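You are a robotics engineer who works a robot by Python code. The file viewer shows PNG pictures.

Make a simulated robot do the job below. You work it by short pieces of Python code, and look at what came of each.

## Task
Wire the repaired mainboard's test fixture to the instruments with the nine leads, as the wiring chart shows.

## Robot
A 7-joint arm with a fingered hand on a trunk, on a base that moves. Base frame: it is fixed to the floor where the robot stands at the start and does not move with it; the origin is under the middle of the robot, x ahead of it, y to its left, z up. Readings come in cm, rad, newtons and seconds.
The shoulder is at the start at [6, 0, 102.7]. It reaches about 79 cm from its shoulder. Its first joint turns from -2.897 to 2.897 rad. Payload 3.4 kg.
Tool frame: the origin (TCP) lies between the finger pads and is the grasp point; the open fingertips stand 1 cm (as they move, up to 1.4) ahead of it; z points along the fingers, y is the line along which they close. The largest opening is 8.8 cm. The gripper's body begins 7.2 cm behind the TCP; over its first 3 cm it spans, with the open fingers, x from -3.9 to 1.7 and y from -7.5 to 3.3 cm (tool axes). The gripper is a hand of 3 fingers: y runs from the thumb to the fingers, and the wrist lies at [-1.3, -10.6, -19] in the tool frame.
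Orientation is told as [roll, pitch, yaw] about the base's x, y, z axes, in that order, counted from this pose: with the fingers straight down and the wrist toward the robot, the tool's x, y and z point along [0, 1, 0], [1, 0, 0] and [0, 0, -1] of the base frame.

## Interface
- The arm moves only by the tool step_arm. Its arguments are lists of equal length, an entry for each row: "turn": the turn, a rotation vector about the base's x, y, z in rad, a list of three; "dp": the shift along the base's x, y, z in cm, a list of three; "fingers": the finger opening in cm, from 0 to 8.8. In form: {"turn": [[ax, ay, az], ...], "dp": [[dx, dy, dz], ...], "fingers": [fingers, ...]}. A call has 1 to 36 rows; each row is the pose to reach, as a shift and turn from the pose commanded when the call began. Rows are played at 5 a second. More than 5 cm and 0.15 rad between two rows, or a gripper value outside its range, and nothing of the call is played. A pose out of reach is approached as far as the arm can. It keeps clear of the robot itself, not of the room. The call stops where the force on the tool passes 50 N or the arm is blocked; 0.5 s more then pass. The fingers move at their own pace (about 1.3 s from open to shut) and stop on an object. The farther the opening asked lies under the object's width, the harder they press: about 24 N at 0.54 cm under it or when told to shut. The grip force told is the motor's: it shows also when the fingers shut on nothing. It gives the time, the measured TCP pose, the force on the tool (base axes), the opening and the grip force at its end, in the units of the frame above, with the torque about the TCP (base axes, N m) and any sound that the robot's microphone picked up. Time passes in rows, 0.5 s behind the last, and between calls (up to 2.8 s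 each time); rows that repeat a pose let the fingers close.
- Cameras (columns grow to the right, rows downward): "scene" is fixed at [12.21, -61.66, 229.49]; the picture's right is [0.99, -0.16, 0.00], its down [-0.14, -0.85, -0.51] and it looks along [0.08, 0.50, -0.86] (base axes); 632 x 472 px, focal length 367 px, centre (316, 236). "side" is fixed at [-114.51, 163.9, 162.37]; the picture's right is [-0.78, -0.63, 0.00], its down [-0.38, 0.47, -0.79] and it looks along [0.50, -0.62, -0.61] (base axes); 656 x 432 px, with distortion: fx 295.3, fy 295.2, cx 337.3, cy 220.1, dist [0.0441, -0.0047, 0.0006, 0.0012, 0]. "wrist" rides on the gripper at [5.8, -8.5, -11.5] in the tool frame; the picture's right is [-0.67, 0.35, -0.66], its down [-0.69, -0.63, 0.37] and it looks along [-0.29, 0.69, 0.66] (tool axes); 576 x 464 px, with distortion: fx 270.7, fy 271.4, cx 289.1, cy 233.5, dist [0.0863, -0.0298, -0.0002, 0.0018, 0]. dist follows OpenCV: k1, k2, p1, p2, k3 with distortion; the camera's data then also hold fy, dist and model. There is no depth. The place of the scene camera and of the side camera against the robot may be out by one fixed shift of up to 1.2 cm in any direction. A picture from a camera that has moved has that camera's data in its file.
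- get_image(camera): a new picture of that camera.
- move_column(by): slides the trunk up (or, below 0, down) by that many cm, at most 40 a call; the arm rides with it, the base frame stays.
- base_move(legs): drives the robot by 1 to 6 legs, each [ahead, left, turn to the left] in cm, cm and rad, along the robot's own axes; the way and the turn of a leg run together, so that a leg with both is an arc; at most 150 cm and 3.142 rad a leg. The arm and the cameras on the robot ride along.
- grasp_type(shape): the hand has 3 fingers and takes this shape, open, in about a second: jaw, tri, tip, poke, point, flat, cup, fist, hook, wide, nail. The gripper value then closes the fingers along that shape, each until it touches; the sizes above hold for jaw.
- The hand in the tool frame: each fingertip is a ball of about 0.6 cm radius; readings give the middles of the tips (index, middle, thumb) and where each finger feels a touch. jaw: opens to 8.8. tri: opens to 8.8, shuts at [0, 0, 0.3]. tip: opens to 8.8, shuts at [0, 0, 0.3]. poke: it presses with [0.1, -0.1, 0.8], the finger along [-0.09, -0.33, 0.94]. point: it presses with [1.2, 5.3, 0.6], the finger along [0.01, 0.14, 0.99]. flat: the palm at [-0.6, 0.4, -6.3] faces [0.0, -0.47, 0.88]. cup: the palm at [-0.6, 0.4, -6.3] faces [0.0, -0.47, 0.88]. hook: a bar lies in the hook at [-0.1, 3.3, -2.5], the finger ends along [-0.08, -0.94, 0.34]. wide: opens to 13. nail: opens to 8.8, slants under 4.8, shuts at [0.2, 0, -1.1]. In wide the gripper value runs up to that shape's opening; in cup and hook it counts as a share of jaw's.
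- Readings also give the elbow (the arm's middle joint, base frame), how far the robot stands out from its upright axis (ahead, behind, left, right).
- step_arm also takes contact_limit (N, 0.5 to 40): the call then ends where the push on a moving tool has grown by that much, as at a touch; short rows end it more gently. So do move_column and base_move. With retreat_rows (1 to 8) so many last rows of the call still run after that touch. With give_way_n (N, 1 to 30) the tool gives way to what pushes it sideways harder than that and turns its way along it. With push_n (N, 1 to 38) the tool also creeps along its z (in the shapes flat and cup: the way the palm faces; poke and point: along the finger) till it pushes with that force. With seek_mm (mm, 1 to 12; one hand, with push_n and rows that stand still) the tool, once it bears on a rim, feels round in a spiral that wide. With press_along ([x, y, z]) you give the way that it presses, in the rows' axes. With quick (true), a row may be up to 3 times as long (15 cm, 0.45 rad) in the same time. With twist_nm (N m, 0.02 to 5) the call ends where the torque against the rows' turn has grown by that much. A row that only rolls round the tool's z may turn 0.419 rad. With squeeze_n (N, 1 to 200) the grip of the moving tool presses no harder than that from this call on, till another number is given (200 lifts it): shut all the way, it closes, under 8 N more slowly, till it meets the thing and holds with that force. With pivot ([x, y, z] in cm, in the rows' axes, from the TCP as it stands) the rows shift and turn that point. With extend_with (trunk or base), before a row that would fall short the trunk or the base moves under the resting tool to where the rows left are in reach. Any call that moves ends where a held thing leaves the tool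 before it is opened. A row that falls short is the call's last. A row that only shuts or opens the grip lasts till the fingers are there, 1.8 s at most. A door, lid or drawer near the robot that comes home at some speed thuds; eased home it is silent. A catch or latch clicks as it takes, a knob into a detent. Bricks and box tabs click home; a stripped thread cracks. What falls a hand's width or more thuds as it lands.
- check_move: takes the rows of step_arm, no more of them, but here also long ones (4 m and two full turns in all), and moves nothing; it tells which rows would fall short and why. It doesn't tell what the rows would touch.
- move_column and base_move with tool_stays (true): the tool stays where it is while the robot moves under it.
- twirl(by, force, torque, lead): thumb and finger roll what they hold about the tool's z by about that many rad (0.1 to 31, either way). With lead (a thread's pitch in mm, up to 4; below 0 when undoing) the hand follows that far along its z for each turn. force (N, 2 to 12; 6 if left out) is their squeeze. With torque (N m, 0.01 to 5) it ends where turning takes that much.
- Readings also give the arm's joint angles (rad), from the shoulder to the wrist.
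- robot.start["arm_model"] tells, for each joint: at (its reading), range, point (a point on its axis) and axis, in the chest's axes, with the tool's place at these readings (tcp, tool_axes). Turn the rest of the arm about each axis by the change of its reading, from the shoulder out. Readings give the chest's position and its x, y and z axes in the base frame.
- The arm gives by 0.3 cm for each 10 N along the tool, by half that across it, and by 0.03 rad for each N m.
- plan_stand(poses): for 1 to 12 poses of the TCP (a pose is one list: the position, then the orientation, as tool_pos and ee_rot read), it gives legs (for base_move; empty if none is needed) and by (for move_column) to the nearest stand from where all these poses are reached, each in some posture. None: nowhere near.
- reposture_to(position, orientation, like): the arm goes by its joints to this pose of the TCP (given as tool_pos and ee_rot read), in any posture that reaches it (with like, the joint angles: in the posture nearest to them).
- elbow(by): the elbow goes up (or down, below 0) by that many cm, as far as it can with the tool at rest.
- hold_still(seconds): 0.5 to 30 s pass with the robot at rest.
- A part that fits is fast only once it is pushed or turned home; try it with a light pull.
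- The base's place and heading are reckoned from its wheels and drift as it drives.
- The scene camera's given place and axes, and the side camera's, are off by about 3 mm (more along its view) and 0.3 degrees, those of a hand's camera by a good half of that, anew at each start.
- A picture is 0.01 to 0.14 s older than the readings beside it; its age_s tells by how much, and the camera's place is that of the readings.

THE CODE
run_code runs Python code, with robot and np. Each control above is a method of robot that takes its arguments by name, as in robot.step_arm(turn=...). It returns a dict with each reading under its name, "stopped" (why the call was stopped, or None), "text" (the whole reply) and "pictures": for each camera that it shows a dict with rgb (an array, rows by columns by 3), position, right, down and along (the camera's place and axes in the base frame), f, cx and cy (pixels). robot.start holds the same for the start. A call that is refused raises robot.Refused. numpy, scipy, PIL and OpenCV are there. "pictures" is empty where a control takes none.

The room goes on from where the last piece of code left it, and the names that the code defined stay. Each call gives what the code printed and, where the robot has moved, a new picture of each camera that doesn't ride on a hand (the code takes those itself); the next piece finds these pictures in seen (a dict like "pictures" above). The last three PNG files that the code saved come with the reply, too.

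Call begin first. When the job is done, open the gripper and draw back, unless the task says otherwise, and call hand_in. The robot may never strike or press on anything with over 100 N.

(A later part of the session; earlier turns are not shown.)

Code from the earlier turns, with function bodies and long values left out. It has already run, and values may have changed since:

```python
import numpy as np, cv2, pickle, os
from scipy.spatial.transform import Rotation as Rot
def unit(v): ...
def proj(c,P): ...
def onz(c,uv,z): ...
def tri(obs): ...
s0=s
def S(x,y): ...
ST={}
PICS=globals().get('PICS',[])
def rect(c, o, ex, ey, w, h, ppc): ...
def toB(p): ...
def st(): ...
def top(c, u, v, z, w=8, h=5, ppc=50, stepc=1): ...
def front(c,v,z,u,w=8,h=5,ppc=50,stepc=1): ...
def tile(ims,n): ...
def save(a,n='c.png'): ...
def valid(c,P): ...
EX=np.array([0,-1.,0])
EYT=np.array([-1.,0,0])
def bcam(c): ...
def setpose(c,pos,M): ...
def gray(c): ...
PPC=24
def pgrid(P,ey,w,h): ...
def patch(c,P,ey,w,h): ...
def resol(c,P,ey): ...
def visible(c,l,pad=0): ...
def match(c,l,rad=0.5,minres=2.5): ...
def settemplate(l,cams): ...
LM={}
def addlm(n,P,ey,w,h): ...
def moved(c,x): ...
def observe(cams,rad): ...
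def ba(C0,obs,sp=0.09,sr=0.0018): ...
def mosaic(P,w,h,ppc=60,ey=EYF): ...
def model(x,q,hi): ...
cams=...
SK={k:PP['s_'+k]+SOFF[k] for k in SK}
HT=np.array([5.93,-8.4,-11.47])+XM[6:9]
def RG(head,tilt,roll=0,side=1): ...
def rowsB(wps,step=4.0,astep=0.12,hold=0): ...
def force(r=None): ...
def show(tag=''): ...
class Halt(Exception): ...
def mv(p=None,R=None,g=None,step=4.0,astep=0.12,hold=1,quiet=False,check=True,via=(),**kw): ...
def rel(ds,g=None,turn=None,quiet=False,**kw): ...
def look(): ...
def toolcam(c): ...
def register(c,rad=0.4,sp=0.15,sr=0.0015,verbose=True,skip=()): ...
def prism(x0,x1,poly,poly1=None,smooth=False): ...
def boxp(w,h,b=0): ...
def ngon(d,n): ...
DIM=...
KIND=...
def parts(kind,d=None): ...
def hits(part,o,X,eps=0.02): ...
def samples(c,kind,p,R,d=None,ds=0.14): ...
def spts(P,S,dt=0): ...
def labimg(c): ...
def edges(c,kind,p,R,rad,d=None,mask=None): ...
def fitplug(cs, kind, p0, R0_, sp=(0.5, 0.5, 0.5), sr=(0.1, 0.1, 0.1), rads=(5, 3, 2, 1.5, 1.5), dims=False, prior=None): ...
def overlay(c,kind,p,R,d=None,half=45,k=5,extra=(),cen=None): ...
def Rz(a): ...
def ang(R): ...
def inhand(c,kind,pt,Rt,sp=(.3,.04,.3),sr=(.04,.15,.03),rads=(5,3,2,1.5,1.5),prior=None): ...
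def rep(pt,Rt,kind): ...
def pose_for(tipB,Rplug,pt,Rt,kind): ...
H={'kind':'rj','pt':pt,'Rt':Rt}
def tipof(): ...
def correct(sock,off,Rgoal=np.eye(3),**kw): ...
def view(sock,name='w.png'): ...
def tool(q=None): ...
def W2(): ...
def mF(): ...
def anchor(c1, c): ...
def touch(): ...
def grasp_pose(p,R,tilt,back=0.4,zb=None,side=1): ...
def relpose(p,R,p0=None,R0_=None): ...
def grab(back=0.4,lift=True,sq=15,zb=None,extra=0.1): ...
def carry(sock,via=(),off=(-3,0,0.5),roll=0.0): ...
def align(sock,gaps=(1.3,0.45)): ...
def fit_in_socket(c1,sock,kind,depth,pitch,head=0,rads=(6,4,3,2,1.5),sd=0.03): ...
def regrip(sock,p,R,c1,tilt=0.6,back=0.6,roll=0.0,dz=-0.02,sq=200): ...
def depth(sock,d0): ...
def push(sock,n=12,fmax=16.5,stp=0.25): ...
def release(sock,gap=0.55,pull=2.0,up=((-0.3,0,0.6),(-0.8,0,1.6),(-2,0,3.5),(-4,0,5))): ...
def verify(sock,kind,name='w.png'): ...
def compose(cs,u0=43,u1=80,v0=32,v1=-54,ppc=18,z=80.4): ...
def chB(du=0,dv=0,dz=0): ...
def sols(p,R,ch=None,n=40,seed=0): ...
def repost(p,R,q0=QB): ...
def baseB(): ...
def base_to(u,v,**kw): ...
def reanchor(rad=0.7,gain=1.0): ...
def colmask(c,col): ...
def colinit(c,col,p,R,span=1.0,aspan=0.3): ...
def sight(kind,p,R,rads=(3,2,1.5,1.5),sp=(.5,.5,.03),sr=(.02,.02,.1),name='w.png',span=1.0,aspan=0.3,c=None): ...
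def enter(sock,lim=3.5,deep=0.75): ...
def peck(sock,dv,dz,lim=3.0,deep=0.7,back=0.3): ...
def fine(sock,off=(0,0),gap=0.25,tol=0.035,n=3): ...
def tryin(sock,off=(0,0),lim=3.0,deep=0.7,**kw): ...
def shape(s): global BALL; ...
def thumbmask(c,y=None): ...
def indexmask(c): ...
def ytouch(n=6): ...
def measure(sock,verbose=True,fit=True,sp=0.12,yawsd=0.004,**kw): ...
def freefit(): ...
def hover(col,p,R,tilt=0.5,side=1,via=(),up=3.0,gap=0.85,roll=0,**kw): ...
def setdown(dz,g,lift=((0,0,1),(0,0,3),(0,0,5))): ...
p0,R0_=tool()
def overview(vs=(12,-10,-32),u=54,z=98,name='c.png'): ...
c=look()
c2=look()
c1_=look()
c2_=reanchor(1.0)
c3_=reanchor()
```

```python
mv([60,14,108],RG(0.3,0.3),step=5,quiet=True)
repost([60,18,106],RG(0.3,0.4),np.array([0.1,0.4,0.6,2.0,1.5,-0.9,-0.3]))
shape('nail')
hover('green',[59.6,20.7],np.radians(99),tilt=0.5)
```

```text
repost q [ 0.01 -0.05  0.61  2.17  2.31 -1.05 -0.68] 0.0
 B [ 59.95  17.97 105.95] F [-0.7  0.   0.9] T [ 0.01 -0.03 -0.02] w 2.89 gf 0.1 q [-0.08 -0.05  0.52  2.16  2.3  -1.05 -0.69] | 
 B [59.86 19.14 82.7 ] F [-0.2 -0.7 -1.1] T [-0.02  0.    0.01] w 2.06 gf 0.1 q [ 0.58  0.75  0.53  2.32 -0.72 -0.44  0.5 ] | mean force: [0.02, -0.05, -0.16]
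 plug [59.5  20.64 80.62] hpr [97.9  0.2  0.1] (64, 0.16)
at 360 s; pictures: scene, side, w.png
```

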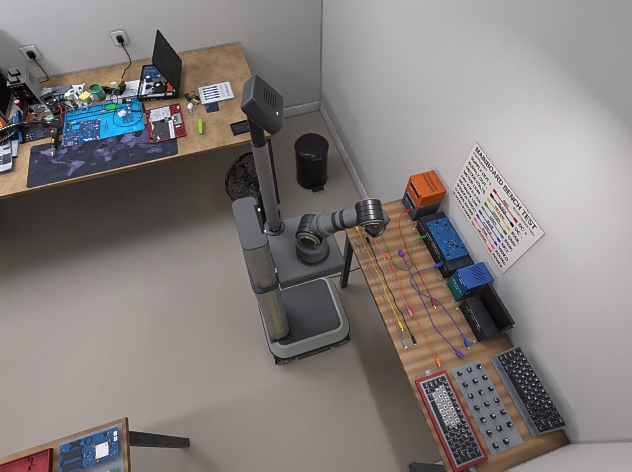

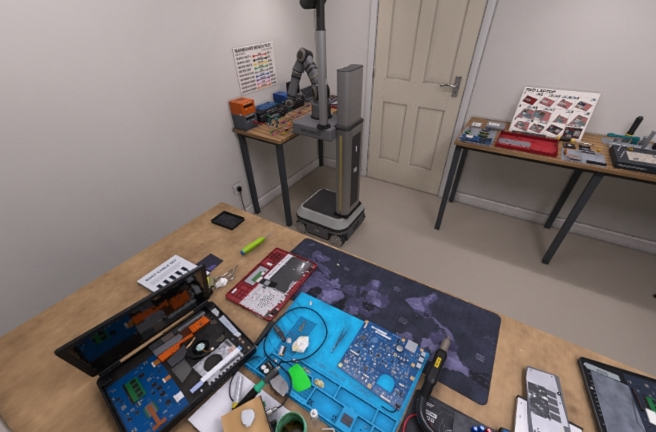

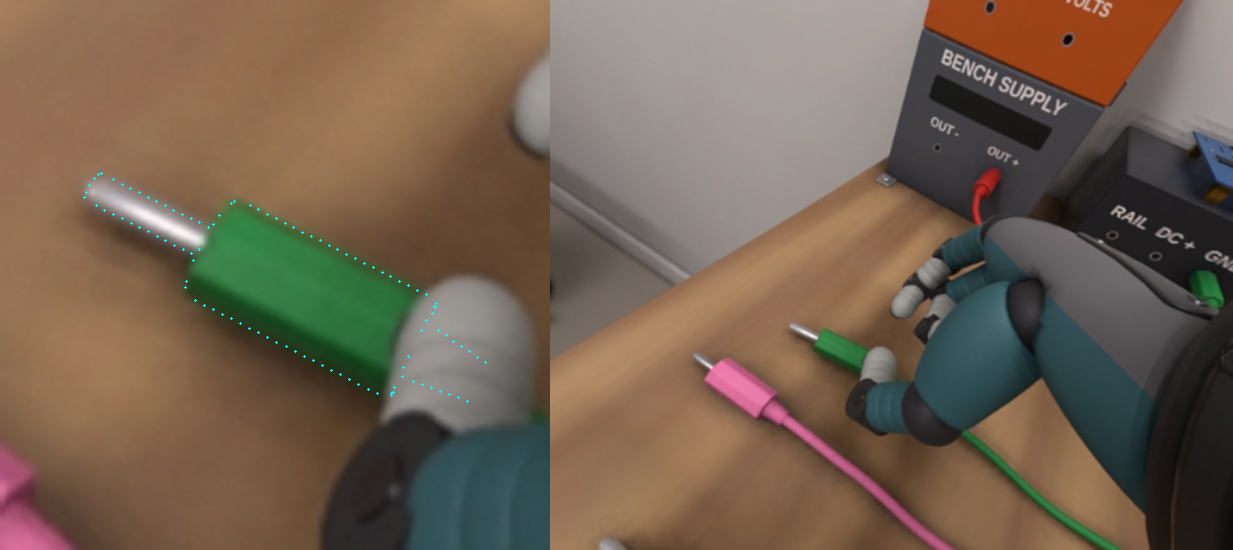

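```python
src=open('lib7.py').read().replace("np.where(S[:,0]==2,0.4,1)","np.where(S[:,0]==2,0.4,1)*np.where(S[:,0]==1,PINW[0],1)")
src=src.replace("DIM={'ban'","DIM0={'ban'"); PINW=[1.0]; open('lib7.py','w').write(src); exec(src)
def measure(sock,verbose=True,fit=True,sp=0.12,ref=False,yawsd=0.004,**kw):
    c=look(); q=None
    if fit:
        y,ny=ytouch(8)
        if ny:
            pp=H['pt']-H['Rt'][:,0]*0.4; k=(y[0]-HT[1])/(pp[1]-HT[1]); H['pt']=HT+(H['pt']-HT)*k
        kw.setdefault('sp',(.2,.01,.1)); kw.setdefault('sr',(.01,.1,yawsd))
        if ref or 'bias' not in H:
            H['pt'],H['Rt'],q=inhand(c,H['kind'],H['pt'],H['Rt'],**kw)
            kw['sr']=(.01,.1,.004); PINW[0]=0; pb,Rb,_=inhand(c,H['kind'],H['pt'],H['Rt'],rads=(2,1.5),**kw); PINW[0]=1
            H['bias']=(Rb.T@(H['pt']-pb),Rb.T@H['Rt'])
        else:
            Rb=H['Rt']@H['bias'][1].T; pb=H['pt']-Rb@H['bias'][0]; kw['sr']=(.01,.05,.004)
            PINW[0]=0; pb,Rb,q=inhand(c,H['kind'],pb,Rb,rads=(3,2,1.5),**kw); PINW[0]=1
            H['pt'],H['Rt']=pb+Rb@H['bias'][0],Rb@H['bias'][1]
    c1,x,n=register(c,verbose=False,sp=sp,sr=0.001)
    tip=c1['TP']+c1['TR']@tipof(); Rp=c1['TR']@H['Rt']; H['c']=c1; H['tip']=tip; H['Rp']=Rp; H['d']=x[:3]
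    if verbose: print(' tip',(tip-SK[sock]).round(2),'hpr',np.degrees(ang(Rp)).round(1),q,'lm',n,'d',H['d'].round(2),'pt',H['pt'].round(2),'ax',H['Rt'][:,0].round(3),'w',ST['r']['gripper_width'],'gf',ST['r']['gripper_force'])
    return c1
def align(sock,gaps=(1.3,0.4)):
    measure(sock,ref=True,yawsd=0.02,sp=0.2)
    for g in gaps:
        correct(sock,[-g,0,0]); measure(sock)
    view(sock)
H['tilt']=0.45
grab(sq=12,sq2=30,lim=3,extra=0.15); H.pop('bias',None)
```

```text
B [59.54 20.6  79.66] F [-0.3 -0.9  2.6] T [ 0.01  0.04 -0.02] w 2.06 gf 0.2 q [ 0.38  0.83  0.41  2.29 -0.51 -0.54  0.35] | touch: [[-0.16, 1.3, -0.43], -, [-0.22, -1.7, -0.49]] ; stopped in row 10: the force on the tool changed by as much as was asked; the commanded pose now lies on the row's line, as far along as the tool got
 B [59.57 20.65 79.5 ] F [0.6 0.1 0. ] T [-0.03 -0.02  0.01] w 0.94 gf 5.8 q [ 0.38  0.83  0.41  2.29 -0.5  -0.54  0.34] | mean force: [0.0, 0.08, 1.06] ; touch: [[0.36, 0.48, -1.07], -, [0.15, -0.81, -1.17]]
 in tool [ 0.591 -0.14  -0.961] axis [0.899 0.019 0.437] | bench tip [59.038 23.748 80.613] head/pitch/roll deg [97.1  0.2 -0.1]
(56, 0.38)
 B [59.65 20.62 82.53] F [-0.4 -0.   0.1] T [-0.02  0.02  0.02] w 0.63 gf 10.8 q [ 0.43  0.71  0.47  2.34 -0.53 -0.48  0.4 ] | mean force: [-0.55, -0.03, -0.01] ; touch: [[0.5, 0.49, -0.97], -, [0.3, -0.83, -1.23]]
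 in tool [ 0.609 -0.137 -0.887] axis [0.898 0.019 0.439] | bench tip [59.107 23.765 83.579] head/pitch/roll deg [97.2  0.3 -0.1]
(38, 0.52)
at 367 s; pictures: scene, side, w.png
```

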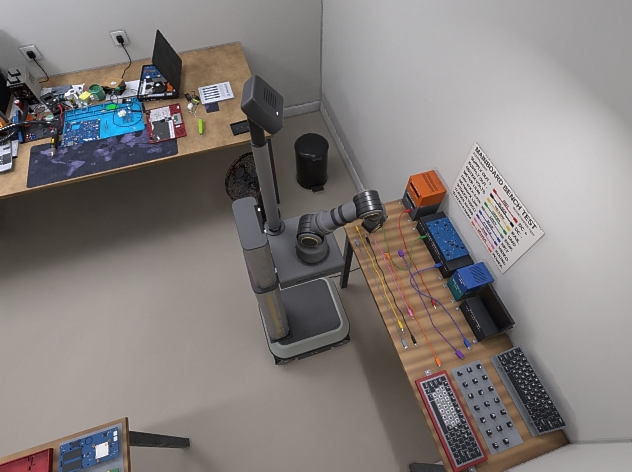

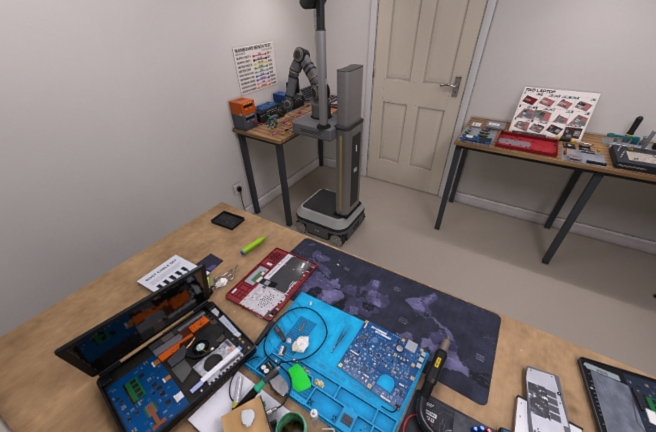

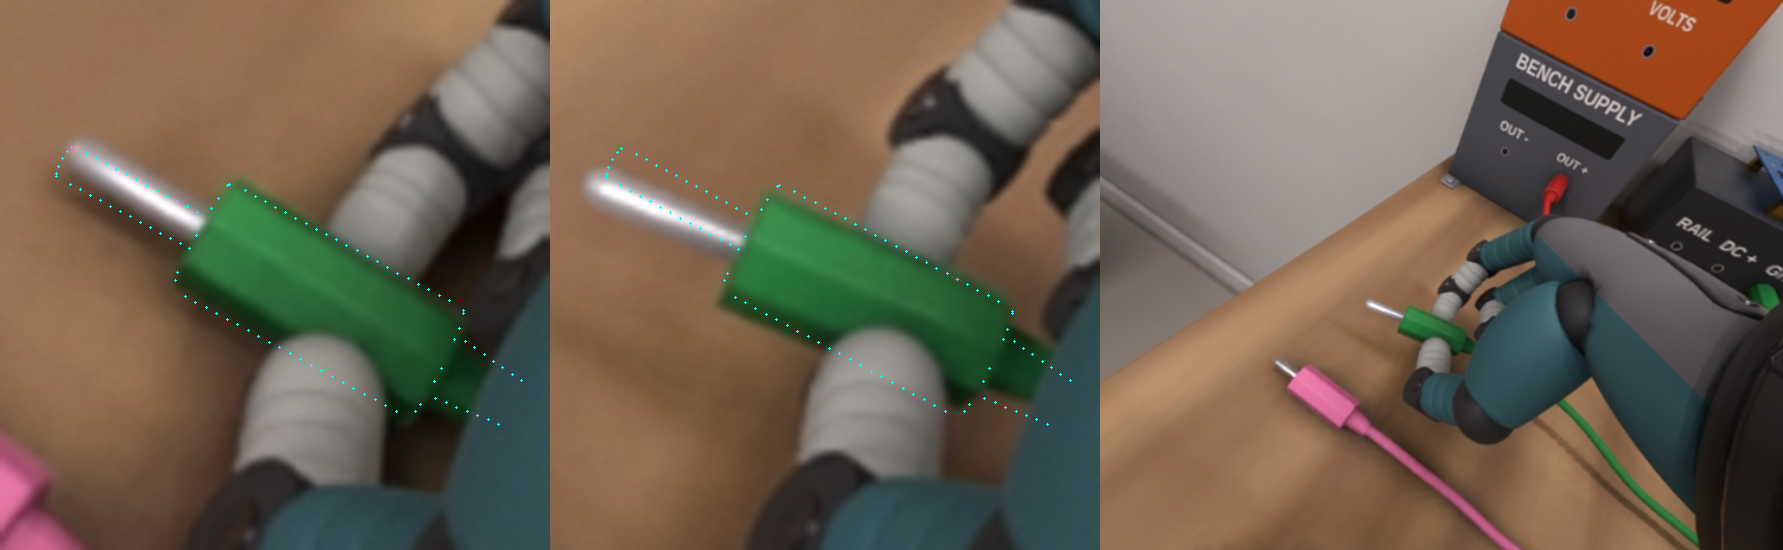

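```python
def hand_init(c,pt,Rt,split=0.5):
    col=H['col']; kind=KIND[col]; tc=toolcam(c); M=colmask(c,col).astype(np.float32)*2-1; M*=thumbmask(c); V=parts(kind)[0]['V']
    ce=np.round(proj(tc,pt)).astype(int); o=ce-70; M=M[o[1]:ce[1]+70,o[0]:ce[0]+70]
    ax=unit(split*Rt[:,2]*-1+(1-split)*Rt[:,1]*-1) if False else None
    def pose(x):
        # x: along, up, turn in the picture (shared between yaw and pitch)
        return pt+Rt[:,0]*x[0]+Rt[:,2]*x[1],Rt@Rot.from_rotvec([0,x[2]*(1-split)*1.5,x[2]*split*1.2]).as_matrix()
    def sc(x):
        p,R=pose(x); u=proj(tc,V@R.T+p)-o; m=np.zeros(M.shape,np.uint8)
        cv2.fillConvexPoly(m,cv2.convexHull(np.round(u*8).astype(np.int32)),1,shift=3); return float(M[m>0].sum())-20*np.abs(x).sum()
    x=np.zeros(3)
    for s_,a_ in((0.4,0.24),(0.12,0.08),(0.04,0.03)):
        x=max([x+[i*s_/2,j*s_/3,k*a_/3] for i in range(-2,3) for j in range(-3,4) for k in range(-3,4)],key=sc)
    return pose(x)
def refit(split=0.5,sr=(.03,.1,.1)):
    c=look(); pt,Rt=hand_init(c,H['pt'],H['Rt'],split); y,ny=ytouch(4)
    if ny: pp=pt-Rt[:,0]*0.4; pt=HT+(pt-HT)*(y[0]-HT[1])/(pp[1]-HT[1])
    H['pt'],H['Rt'],q=inhand(c,H['kind'],pt,Rt,sp=(.2,.01,.1),sr=sr,rads=(2.5,2,1.5,1.5)); rep(H['pt'],H['Rt'],H['kind']); print(q,'touch',y,c['tips'])
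    return overlay(toolcam(c),H['kind'],H['pt'],H['Rt'],half=55)
o1=refit(0.9); o2=refit(0.1)
rel([[0,0,0]]*5); o3=refit(0.5)
save(np.hstack([o1,o2,o3]),'w.png')
```

```text
in tool [ 0.671 -0.193 -0.923] axis [ 0.905 -0.104  0.413] | bench tip [58.68  23.727 83.715] head/pitch/roll deg [104.2  -1.1  -0.6]
(75, 0.16) touch [-0.168  0.157] [[0.54, 0.78, -1.01], [-0.64, -0.14, -4.84], [0.21, -1.22, -1.18]]
 in tool [ 0.683 -0.215 -0.949] axis [ 0.909 -0.115  0.4  ] | bench tip [58.626 23.714 83.788] head/pitch/roll deg [104.8  -2.   -1.2]
(78, 0.18) touch [-0.168  0.157] [[0.54, 0.78, -1.01], [-0.64, -0.14, -4.84], [0.21, -1.22, -1.18]]
 B [59.65 20.62 82.52] F [ 0.3 -0.  -0.7] T [-0.02  0.02  0.  ] w 0.63 gf 10.6 q [ 0.43  0.71  0.47  2.34 -0.53 -0.48  0.4 ] | mean force: [0.2, -0.24, 0.04] ; touch: [[0.56, 0.51, -0.97], -, [0.35, -0.8, -1.16]]
 in tool [ 0.764 -0.202 -0.907] axis [ 0.918 -0.109  0.381] | bench tip [58.644 23.808 83.837] head/pitch/roll deg [104.5  -3.2  -1.7]
(77, 0.22) touch [-0.16   0.158] [[0.56, 0.83, -0.96], [-0.64, -0.14, -4.84], [0.29, -1.19, -1.2]]
at 368 s; pictures: scene, side, w.png
```

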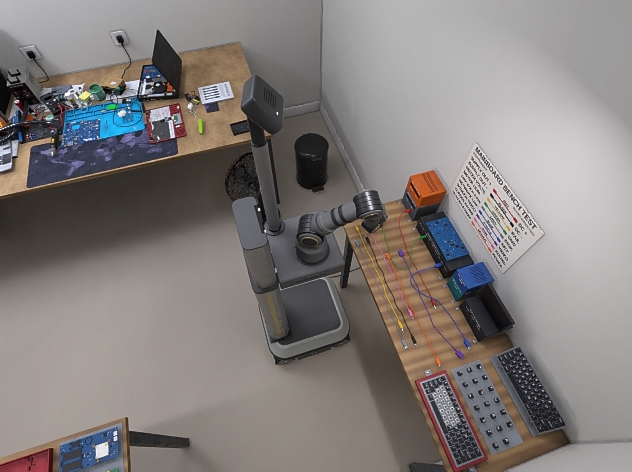

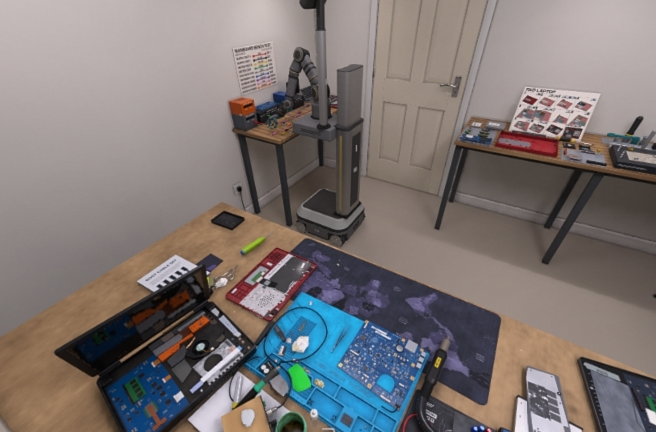

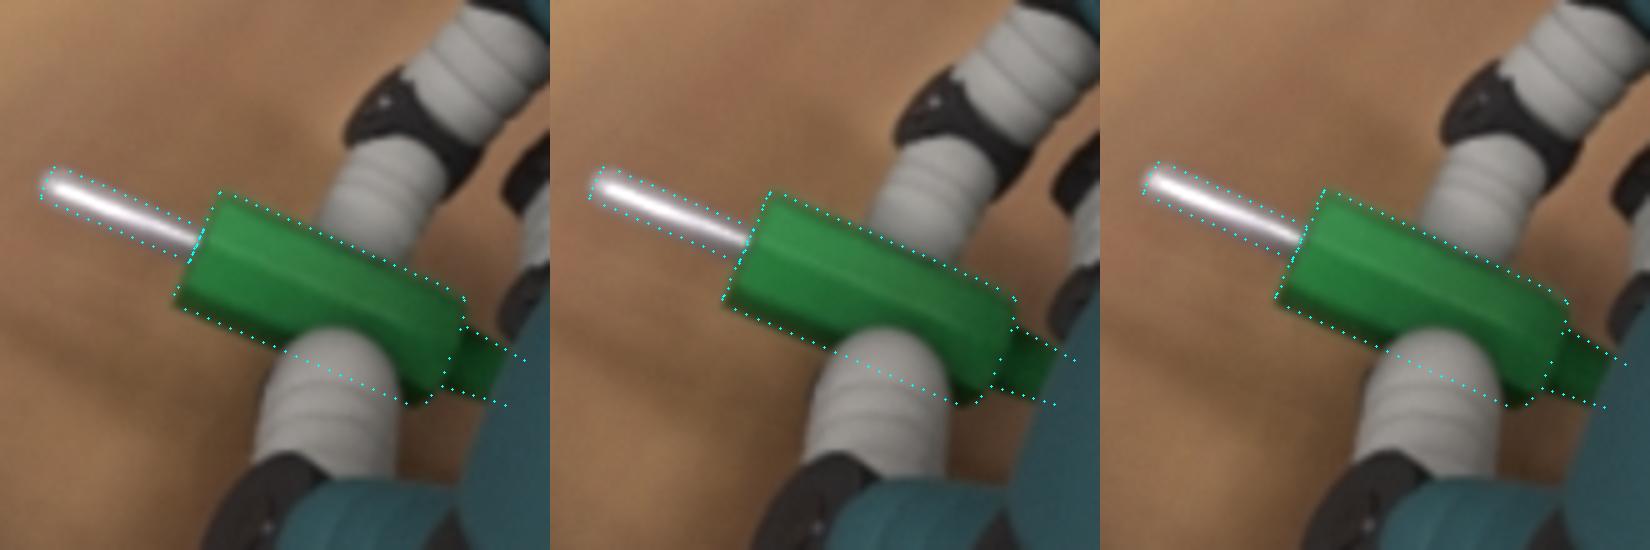

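```python
def grab(back=0.4,lift=True,sq=12,sq2=None,lim=2.2,extra=0.2,off=0.06,zb=None):
    kind=H['kind']; p,R=H['p'],H['R']; side=H['side']; H.pop('bias',None)
    pg,Rg=grasp_pose(p,R,H['tilt'],back,zb,side)
    if ST['r']['shape']=='nail': pg=pg+Rg[:,1]*0.12
    d,tv=relpose(pg,Rg,H['c']['TP'],H['c']['TR'])
    top_=d+np.array([0,0,1.6]); n=int(max(2,np.ceil(np.linalg.norm(top_)/1.5),np.ceil(np.linalg.norm(tv)/0.08)))
    rel([top_*i/n for i in range(1,n+1)]+[top_],turn=[tv*i/n for i in range(1,n+1)]+[tv],quiet=True)
    r=rel([[0,0,-z] for z in (0.4,0.8,1.0,1.15,1.27,1.38,1.48,1.58,1.68,1.6+extra,1.6+extra)],contact_limit=lim)
    if r['stopped'] and tool()[0][2]>pg[2]+0.4: raise Halt('early touch')
    if r['stopped'] or force()[2]>1.5: rel([[0,0,off]]*2,quiet=True)
    H['c_open']=look()
    rel([[0,0,0]]*4,g=0.0,squeeze_n=sq)
    c=look(); H['pt']=c['TR'].T@(p-c['TP']); H['Rt']=c['TR'].T@R; ims=[]
    if side>0: ims.append(refit(0.9,sr=(.03,.02,.1)))
    if lift:
        rel([[0,0,0],[0,0,0.4],[0,0,1.0],[0,0,2],[0,0,3],[0,0,3],[0,0,3]],squeeze_n=sq2 or sq)
        if side>0: ims.append(refit(0.4,sr=(.02,.1,.04)))
    save(np.hstack(ims+[cv2.resize(look()['rgb'],(683,550))]),'w.png')
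rel([[0,0,-1],[0,0,-2]],quiet=True,squeeze_n=7)
setdown(1.1,2.05,lift=((0,0,1),(0.2,-1.6,3),(0.2,-1.6,3)))
sight('ban',[59.5,20.6,80.62],Rz(np.radians(102)),name=None)
grab(sq=12,sq2=12)
```

```text
B [59.57 20.56 79.55] F [-0.4 -0.4  1.8] T [-0.02 -0.01  0.  ] w 0.74 gf 2.9 q [ 0.39  0.83  0.41  2.29 -0.51 -0.54  0.34] | touch: [[0.24, 0.56, -0.93], -, [0.39, -0.92, -1.14]]
 plug [59.61 20.87 80.62] hpr [85.8  0.  -0. ] (78, 0.18)
 B [59.63 20.91 79.7 ] F [-0.1  0.8 -0.7] T [-0.01  0.01  0.03] w 2.1 gf 0.1 q [ 0.24  0.8   0.37  2.35 -0.16 -0.67  0.31] | stopped in row 10: the force on the tool changed by as much as was asked; the commanded pose now lies on the row's line, as far along as the tool got
 B [59.64 20.9  79.71] F [ 1.1 -0.9  0.7] T [-0.04 -0.    0.03] w 0.75 gf 12.4 q [ 0.24  0.8   0.37  2.35 -0.16 -0.67  0.31] | mean force: [0.36, 0.03, 0.07] ; touch: [[0.16, 0.6, -0.99], -, [0.21, -0.77, -1.05]]
 in tool [ 0.419 -0.077 -0.783] axis [0.898 0.036 0.438] | bench tip [59.868 23.944 80.597] head/pitch/roll deg [84.1  0.   0.1]
(53, 0.44) touch [-0.085 -0.036] [[0.28, 0.78, -1.1], [-0.68, -0.31, -4.73], [0.19, -1.17, -1.16]]
 B [59.64 20.84 82.64] F [ 0.3  0.3 -0.8] T [-0.01  0.01 -0.01] w 0.71 gf 12.0 q [ 0.27  0.67  0.41  2.4  -0.16 -0.6   0.35] | mean force: [-0.01, -0.36, 0.08] ; touch: [[0.41, 0.5, -1.05], -, [0.35, -0.83, -1.02]]
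 in tool [ 0.451 -0.124 -0.789] axis [ 0.856 -0.031  0.517] | bench tip [59.625 23.924 83.276] head/pitch/roll deg [87.9  5.2  0.3]
(56, 0.45) touch [-0.125  0.004] [[0.41, 0.8, -1.06], [-0.7, -0.26, -4.84], [0.19, -1.17, -1.16]]
at 381 s; pictures: scene, side, w.png
```

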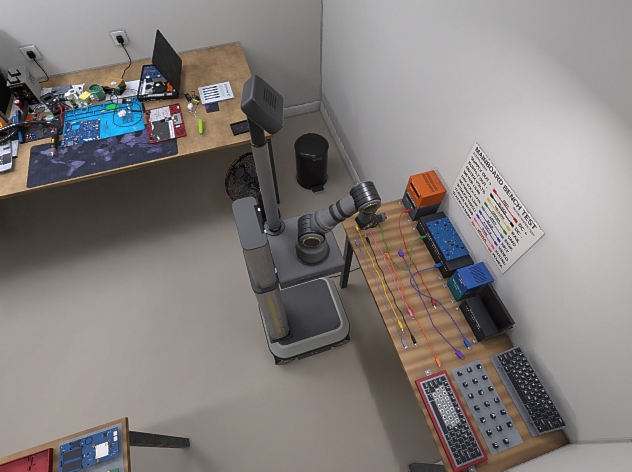

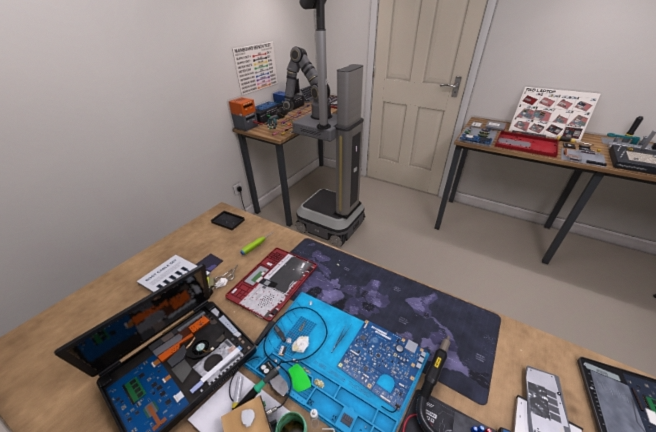

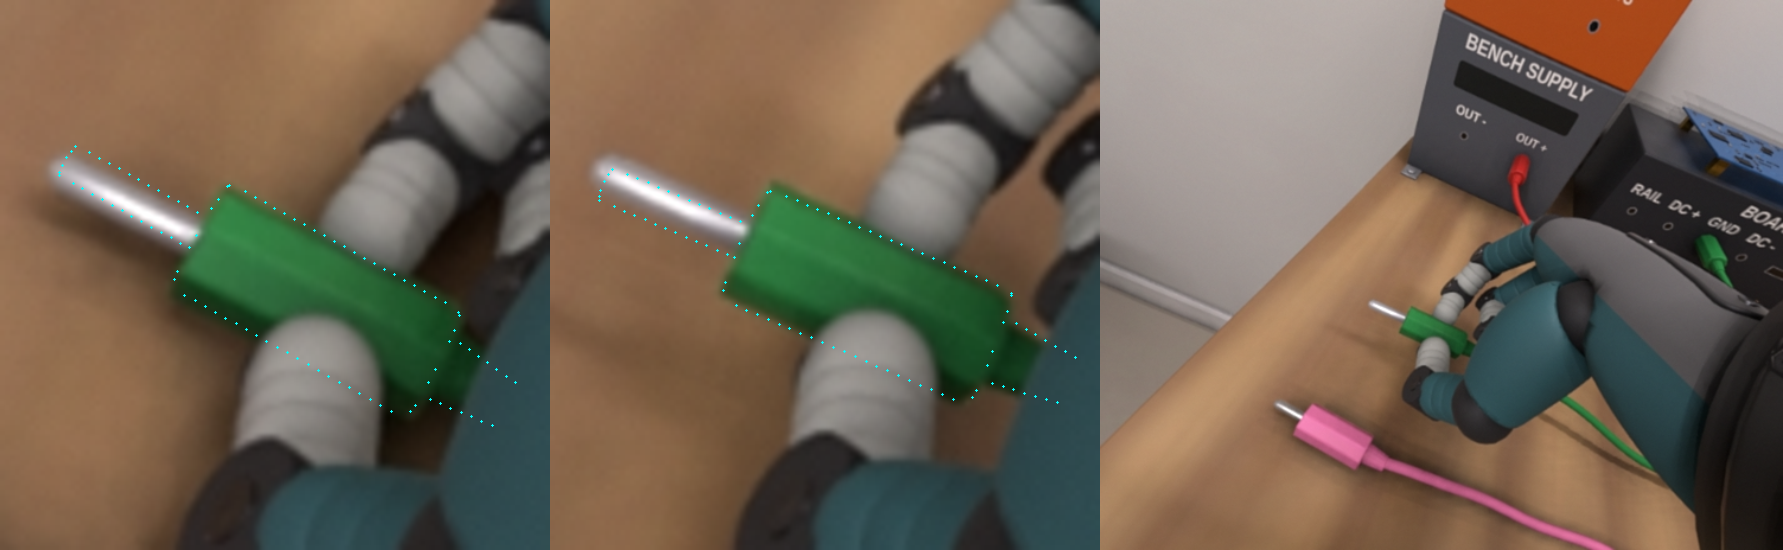

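```python
src=open('lib7.py').read()
src=src.replace("    g=np.linalg.norm(pr[:,4:]-pr[:,:-4],axis=2); s2=s[2:-2]","""    lw=np.where(S[:,0]==1,0.0 if kind in('ban','jack') else 1.0,1.0 if (H.get('col') in('black','grey') or kind not in('ban','jack')) else 0.4)
    pr[...,0]*=lw[:,None]
    g=np.linalg.norm(pr[:,4:]-pr[:,:-4],axis=2); s2=s[2:-2]""")
open('lib7.py','w').write(src); exec(src)
DIM['ban'][4]=DIM['ban'][5]=0.39; DIM['jack'][4]=DIM['jack'][5]=0.34
ims=[]
for sp_ in (0.9,0.1,0.5):
    H['Rt']=RG(0,0.45).T@np.eye(3); ims.append(refit(sp_))
save(np.hstack(ims),'w.png')
```

```text
in tool [ 0.504 -0.142 -0.808] axis [ 0.91  -0.064  0.409] | bench tip [59.509 23.977 83.682] head/pitch/roll deg [89.9 -1.8 -0.5]
(79, 0.16) touch [-0.125  0.004] [[0.41, 0.8, -1.06], [-0.7, -0.26, -4.84], [0.19, -1.17, -1.16]]
 in tool [ 0.495 -0.125 -0.788] axis [ 0.91  -0.065  0.409] | bench tip [59.524 23.977 83.659] head/pitch/roll deg [89.9 -1.7 -0.4]
(78, 0.11) touch [-0.125  0.004] [[0.41, 0.8, -1.06], [-0.7, -0.26, -4.84], [0.19, -1.17, -1.16]]
 in tool [ 0.497 -0.128 -0.79 ] axis [ 0.909 -0.062  0.412] | bench tip [59.528 23.978 83.654] head/pitch/roll deg [89.8 -1.6 -0.4]
(78, 0.13) touch [-0.125  0.004] [[0.41, 0.8, -1.06], [-0.7, -0.26, -4.84], [0.19, -1.17, -1.16]]
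at 381 s; pictures: w.png
```

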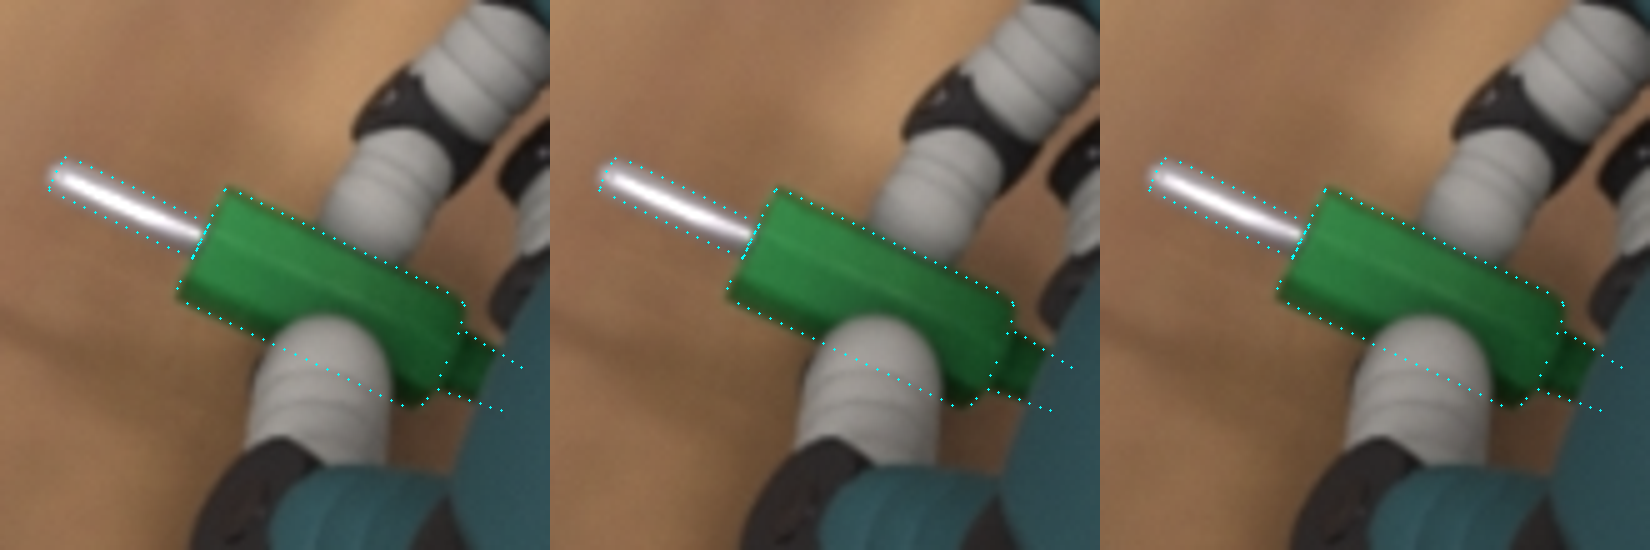

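```python
rel([[0,0,2]],squeeze_n=9,quiet=True)
mv([56,28,106],RG(0.9,0.45),via=[(np.array([58,19,97.]),RG(1.3,0.45))],step=4,hold=1)
carry('COM',via=[(np.array([63,29,98.]),RG(0.2,0.45))])
o=refit(0.5); align('COM')
```

```text
Traceback (most recent call last):
  File "code73", line 3, in <module>
    mv([56,28,106],RG(0.9,0.45),via=[(np.array([58,19,97.]),RG(1.3,0.45))],step=4,hold=1)
    ~~^^^^^^^^^^^^^^^^^^^^^^^^^^^^^^^^^^^^^^^^^^^^^^^^^^^^^^^^^^^^^^^^^^^^^^^^^^^^^^^^^^^
Halt: would fall short: row 3, 4, 5, 6 (row 3: joint 4 at its end (1 is at the shoulder); short by 2.0 cm and 0.035 rad; another posture of the arm reaches the last pose; with extend_with the robot looks for a place from which the rows are in reach)
fingertips at the last pose, as now bent (base frame): [[51.9, 35.3, 107.2], [49.6, 33.5, 110.2], [50.1, 36.2, 107.2]]
at 382 s; pictures: scene, side
```

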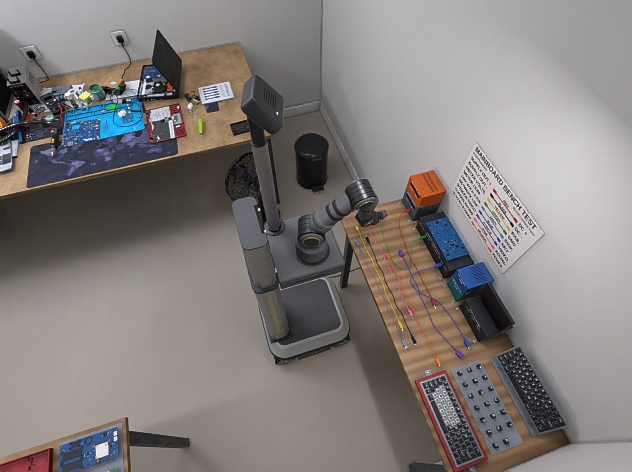

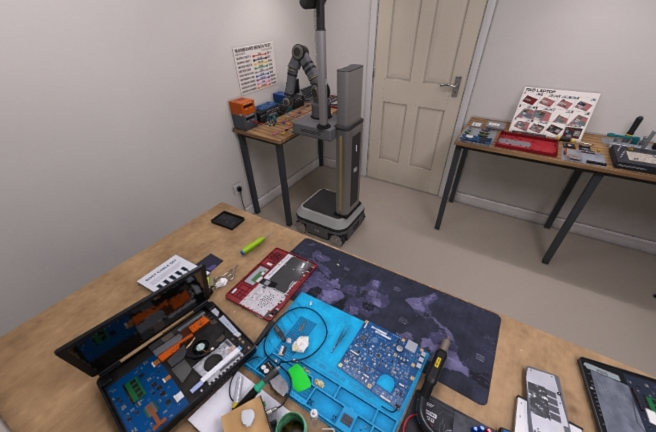

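```python
mv([60,30,106],RG(0.8,0.45),via=[(np.array([63,21,97.]),RG(1.1,0.45))],step=4,hold=1)
carry('COM',via=[(np.array([63,29,98.]),RG(0.2,0.45))])
o=refit(0.5); align('COM')
```

```text
B [ 60.07  30.04 105.92] F [-0.4  0.6 -0.2] T [-0.01 -0.01 -0.04] w 0.73 gf 9.5 q [-0.43  0.01  0.37  2.13  2.18 -0.83 -0.8 ] | touch: [[0.26, 0.55, -1.0], -, [0.23, -0.73, -1.01]]
 B [71.11 24.46 92.83] F [-0.1 -0.5 -0.3] T [ 0.   -0.04 -0.01] w 0.73 gf 9.7 q [-0.45  0.81  0.24  1.42  2.18 -1.3  -0.27] | mean force: [0.05, 0.19, -0.33] ; touch: [[0.24, 0.48, -0.87], -, [0.25, -0.71, -0.97]]
 in tool [ 0.452 -0.104 -0.721] axis [0.945 0.008 0.326] | bench tip [74.229 24.336 93.969] head/pitch/roll deg [-4.2 -5.5 -0.3]
(79, 0.17) touch [-0.132  0.034] [[0.31, 0.84, -1.13], [-0.7, -0.33, -5.04], [0.18, -1.23, -1.17]]
 tip [-3.02 -0.13  0.86] hpr [-4.2 -5.3 -0.1] (79, 0.17) lm 20 d [0.05 0.14 0.06] pt [ 0.46 -0.12 -0.75] ax [0.944 0.007 0.329] w 0.73 gf 9.7
 tip [-1.36 -0.03  0.01] hpr [-0.1  0.1 -0.4] (76, 0.25) lm 12 d [-0.01  0.04 -0.1 ] pt [ 0.46 -0.13 -0.75] ax [0.944 0.007 0.331] w 0.73 gf 9.1
 tip [-0.42 -0.05  0.04] hpr [ 0.1 -0.3 -0.3] (69, 0.23) lm 5 d [ 0.05  0.15 -0.08] pt [ 0.45 -0.13 -0.75] ax [0.946 0.008 0.325] w 0.73 gf 9.6
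at 390 s; pictures: scene, side, w.png
```

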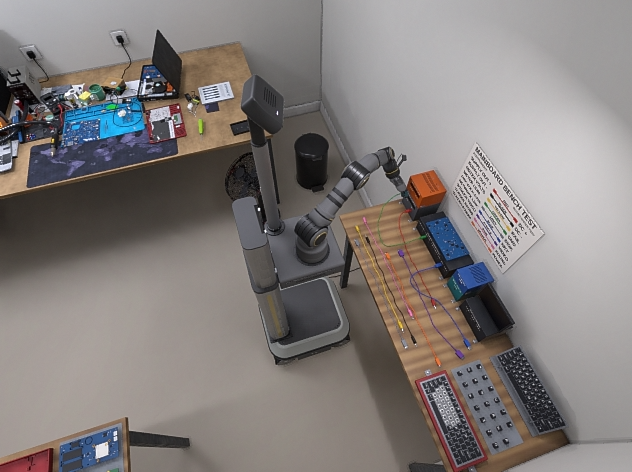

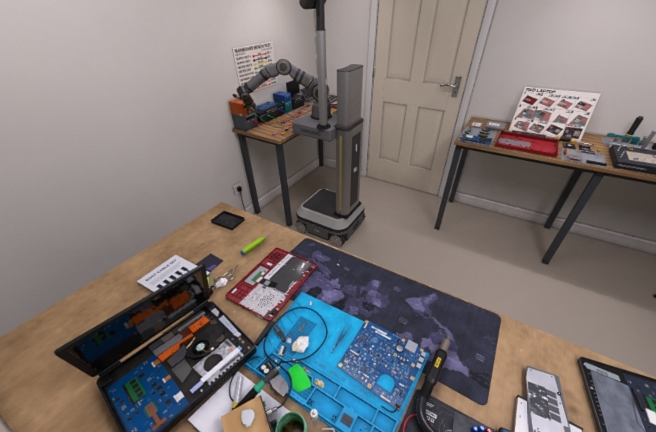

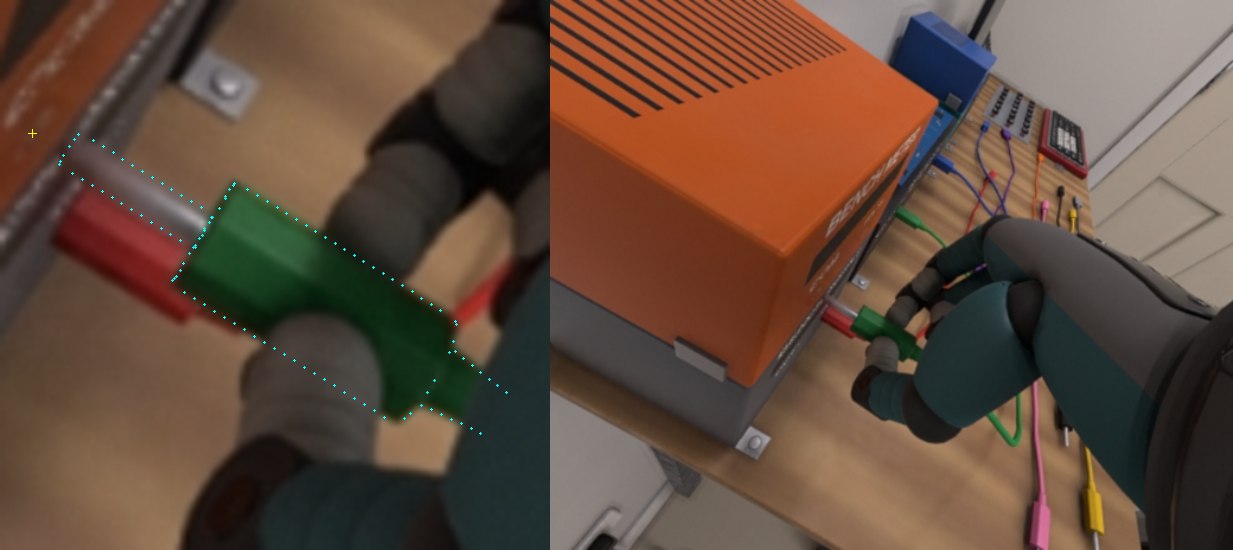

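```python
def add_top(tag,cs,zs,ubox,vbox,n=10,w=1.6):
    # cs: registered pictures, the first gives the templates
    c0=cs[0]; z0=np.mean(zs); ppc=20
    img=rect(c0,np.array([ubox[1],vbox[1],z0]),EX,EYT,vbox[1]-vbox[0],ubox[1]-ubox[0],ppc)
    g=img.mean(2).astype(np.float32); ev=cv2.cornerMinEigenVal(g,25); out=[]
    for it in range(60):
        j,i=np.unravel_index(ev.argmax(),ev.shape); ev[max(0,j-24):j+24,max(0,i-24):i+24]=-1
        P=np.array([ubox[1]-j/ppc,vbox[1]-i/ppc,z0]); l=dict(P=P,ey=EYT,w=round(w*PPC)/PPC,h=round(w*PPC)/PPC)
        if not(ubox[0]+w/2<P[0]<ubox[1]-w/2 and vbox[0]+w/2<P[1]<vbox[1]-w/2) or not settemplate(l,[c0]): continue
        ob=[(c0,proj(c0,P))]
        for c in cs[1:]:
            m=match(c,l,0.3)
            if m and m[1]>0.85: ob.append((c,m[0]))
        if len(ob)>1:
            P2,e=tri(ob); print(tag,P2.round(2),len(ob),np.abs(e).max()); out.append((l,P2))
        if len(out)>=n: break
    z=np.median([o[1][2] for o in out])
    for k,(l,P2) in enumerate(out):
        l['P']=onz(c0,proj(c0,l['P']),z); settemplate(l,[c0]); LM['%s%d'%(tag,k)]=l
    print('z',z)
cA=register(PICS[-3],sp=0.2)[0]; cB=register(PICS[-2],sp=0.2)[0]
add_top('m',[cA,cams[32],cams[1],cams[16]],[99.65],(78,90),(16,28),n=12)
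for c in PICS[-3:]: register(c,sp=0.2)
```

```text
register n 20 med px 0.11 d [0.052 0.144 0.068] mrad [ 3.4  1.7 -0.8] sd [0.006 0.009 0.01 ]
register n 13 med px 0.10 d [-0.007  0.038 -0.1  ] mrad [ 1.1  0.2 -3.4] sd [0.005 0.01  0.01 ]
m [81.98 23.62 99.77] 2 0.5
m [81.94 21.14 99.75] 3 4.1
m [82.   18.79 99.74] 3 3.5
m [82.39 17.18 99.5 ] 2 0.1
m [83.45 23.18 99.76] 2 0.0
m [84.23 19.81 99.56] 2 0.7
m [83.82 17.94 99.5 ] 2 0.1
m [83.84 16.69 99.48] 2 0.3
m [81.18 16.58 99.5 ] 2 0.2
m [80.83 18.38 99.75] 3 3.3
m [80.79 22.5  99.77] 3 4.6
m [80.82 19.63 99.75] 3 3.6
z 99.742597699549
register n 32 med px 0.07 d [0.053 0.143 0.067] mrad [ 3.4  1.7 -0.8] sd [0.005 0.006 0.006]
register n 21 med px 0.24 d [-0.005  0.035 -0.105] mrad [ 1.2 -0.3 -3.6] sd [0.005 0.009 0.009]
register n 12 med px 0.10 d [-0.097  0.198 -0.025] mrad [ 1.3 -1.5 -0.1] sd [0.017 0.023 0.014]
at 390 s; pictures: none, as the robot has not moved
```

```python
def zscan(cs,zs,ubox,vbox):
    res=[]
    for z in zs:
        X,Y=np.meshgrid(np.arange(vbox[0],vbox[1],0.05),np.arange(ubox[0],ubox[1],0.05)); G=np.stack([Y,X,np.full_like(X,z)],-1)
        I=[];M=[]
        for c in cs:
            uv=proj(c,G).astype(np.float32); a=cv2.remap(gray(c),uv[...,0],uv[...,1],cv2.INTER_CUBIC); I.append(cv2.GaussianBlur(a,(0,0),1.5)-cv2.GaussianBlur(a,(0,0),12)); M.append(valid(c,G))
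        res.append([np.corrcoef(I[0][M[0]&M[k]],I[k][M[0]&M[k]])[0,1] if (M[0]&M[k]).sum()>500 else 0 for k in range(1,len(cs))])
    res=np.array(res); print([(round(zs[i],2),res[i,k].round(2)) for k,i in enumerate(res.argmax(0))]); return res
res=zscan([cA,cB,cams[32],cams[1],cams[16]],np.arange(99.2,100.0,0.02),(79,83.5),(16.2,27.5))
```

```text
[(np.float64(99.44), np.float64(0.88)), (np.float64(99.5), np.float64(0.77)), (np.float64(99.5), np.float64(0.86)), (np.float64(99.2), np.float64(0.0))]
at 390 s; pictures: none, as the robot has not moved
```

```python
for k in range(12):
    l=LM['m%d'%k]; l['P']=onz(cA,proj(cA,l['P']),99.49); settemplate(l,[cA])
for c in PICS[-2:]: register(c,sp=0.2,rad=0.2)
src=open('lib6.py').read()
_register=register
def register(c,rad=0.4,**kw):
    # repeating vent slots are matched only in the narrow second pass
    vent=[n for n in LM if n[0]=='m']
    c1,x,n=_register(c,rad=rad,skip=vent,**{**kw,'verbose':False})
    if not any(visible(c1,LM[v]) and resol(c1,LM[v]['P'],EYT)[0][1]>8 for v in vent):
        if kw.get('verbose',True): print('register n',n,'d',x[:3].round(3),'mrad',(x[3:]*1000).round(1))
        return c1,x,n
    c2,x2,n=_register(c1,rad=0.2,**{**kw,'verbose':False})
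    if kw.get('verbose',True): print('register n',n,'d',(x+x2)[:3].round(3),'mrad',((x+x2)[3:]*1000).round(1))
    return c2,x+x2,n
d=tryin('COM'); view('COM'); print(d)
```

```text
register n 20 med px 0.12 d [-0.007  0.044 -0.097] mrad [ 1.1 -0.2 -3.4] sd [0.005 0.008 0.007]
register: too few 0
 tip [-0.42 -0.05  0.05] hpr [-0.  -0.4 -0.3] (69, 0.24) lm 16 d [ 0.05  0.16 -0.07] pt [ 0.45 -0.13 -0.74] ax [0.946 0.008 0.325] w 0.73 gf 9.6
 tip [-0.25  0.01 -0.06] hpr [-0.  -0.7 -0.3] (73, 0.22) lm 15 d [ 0.09  0.01 -0.02] pt [ 0.46 -0.13 -0.75] ax [0.947 0.008 0.32 ] w 0.73 gf 8.6
 tip [-0.24  0.01 -0.04] hpr [-0.1 -0.4 -0.3] (75, 0.22) lm 15 d [ 0.09  0.02 -0.01] pt [ 0.46 -0.14 -0.76] ax [0.946 0.008 0.325] w 0.73 gf 8.8
 tip [-0.27  0.01 -0.  ] hpr [-0.1 -0.3 -0.3] (73, 0.26) lm 16 d [ 0.09  0.02 -0.01] pt [ 0.46 -0.14 -0.77] ax [0.945 0.009 0.326] w 0.73 gf 9.2
 B [74.57 24.4  92.39] F [-0.4 -0.8  0.2] T [-0.01  0.01 -0.01] w 0.73 gf 9.1 q [-0.4   0.93  0.26  1.21  2.19 -1.32 -0.49] | touch: [[0.13, 0.55, -0.91], -, [0.22, -0.81, -1.0]] ; stopped in row 9: the force on the tool changed by as much as was asked; the commanded pose now lies on the row's line, as far along as the tool got
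 tip [ 0.47 -0.08  0.1 ] hpr [-0.2 -0.3 -0.3] None lm 0 d [0. 0. 0.] pt [ 0.46 -0.14 -0.77] ax [0.945 0.009 0.326] w 0.73 gf 9.1
0.47281118534770883
at 395 s; pictures: scene, side, w.png
```

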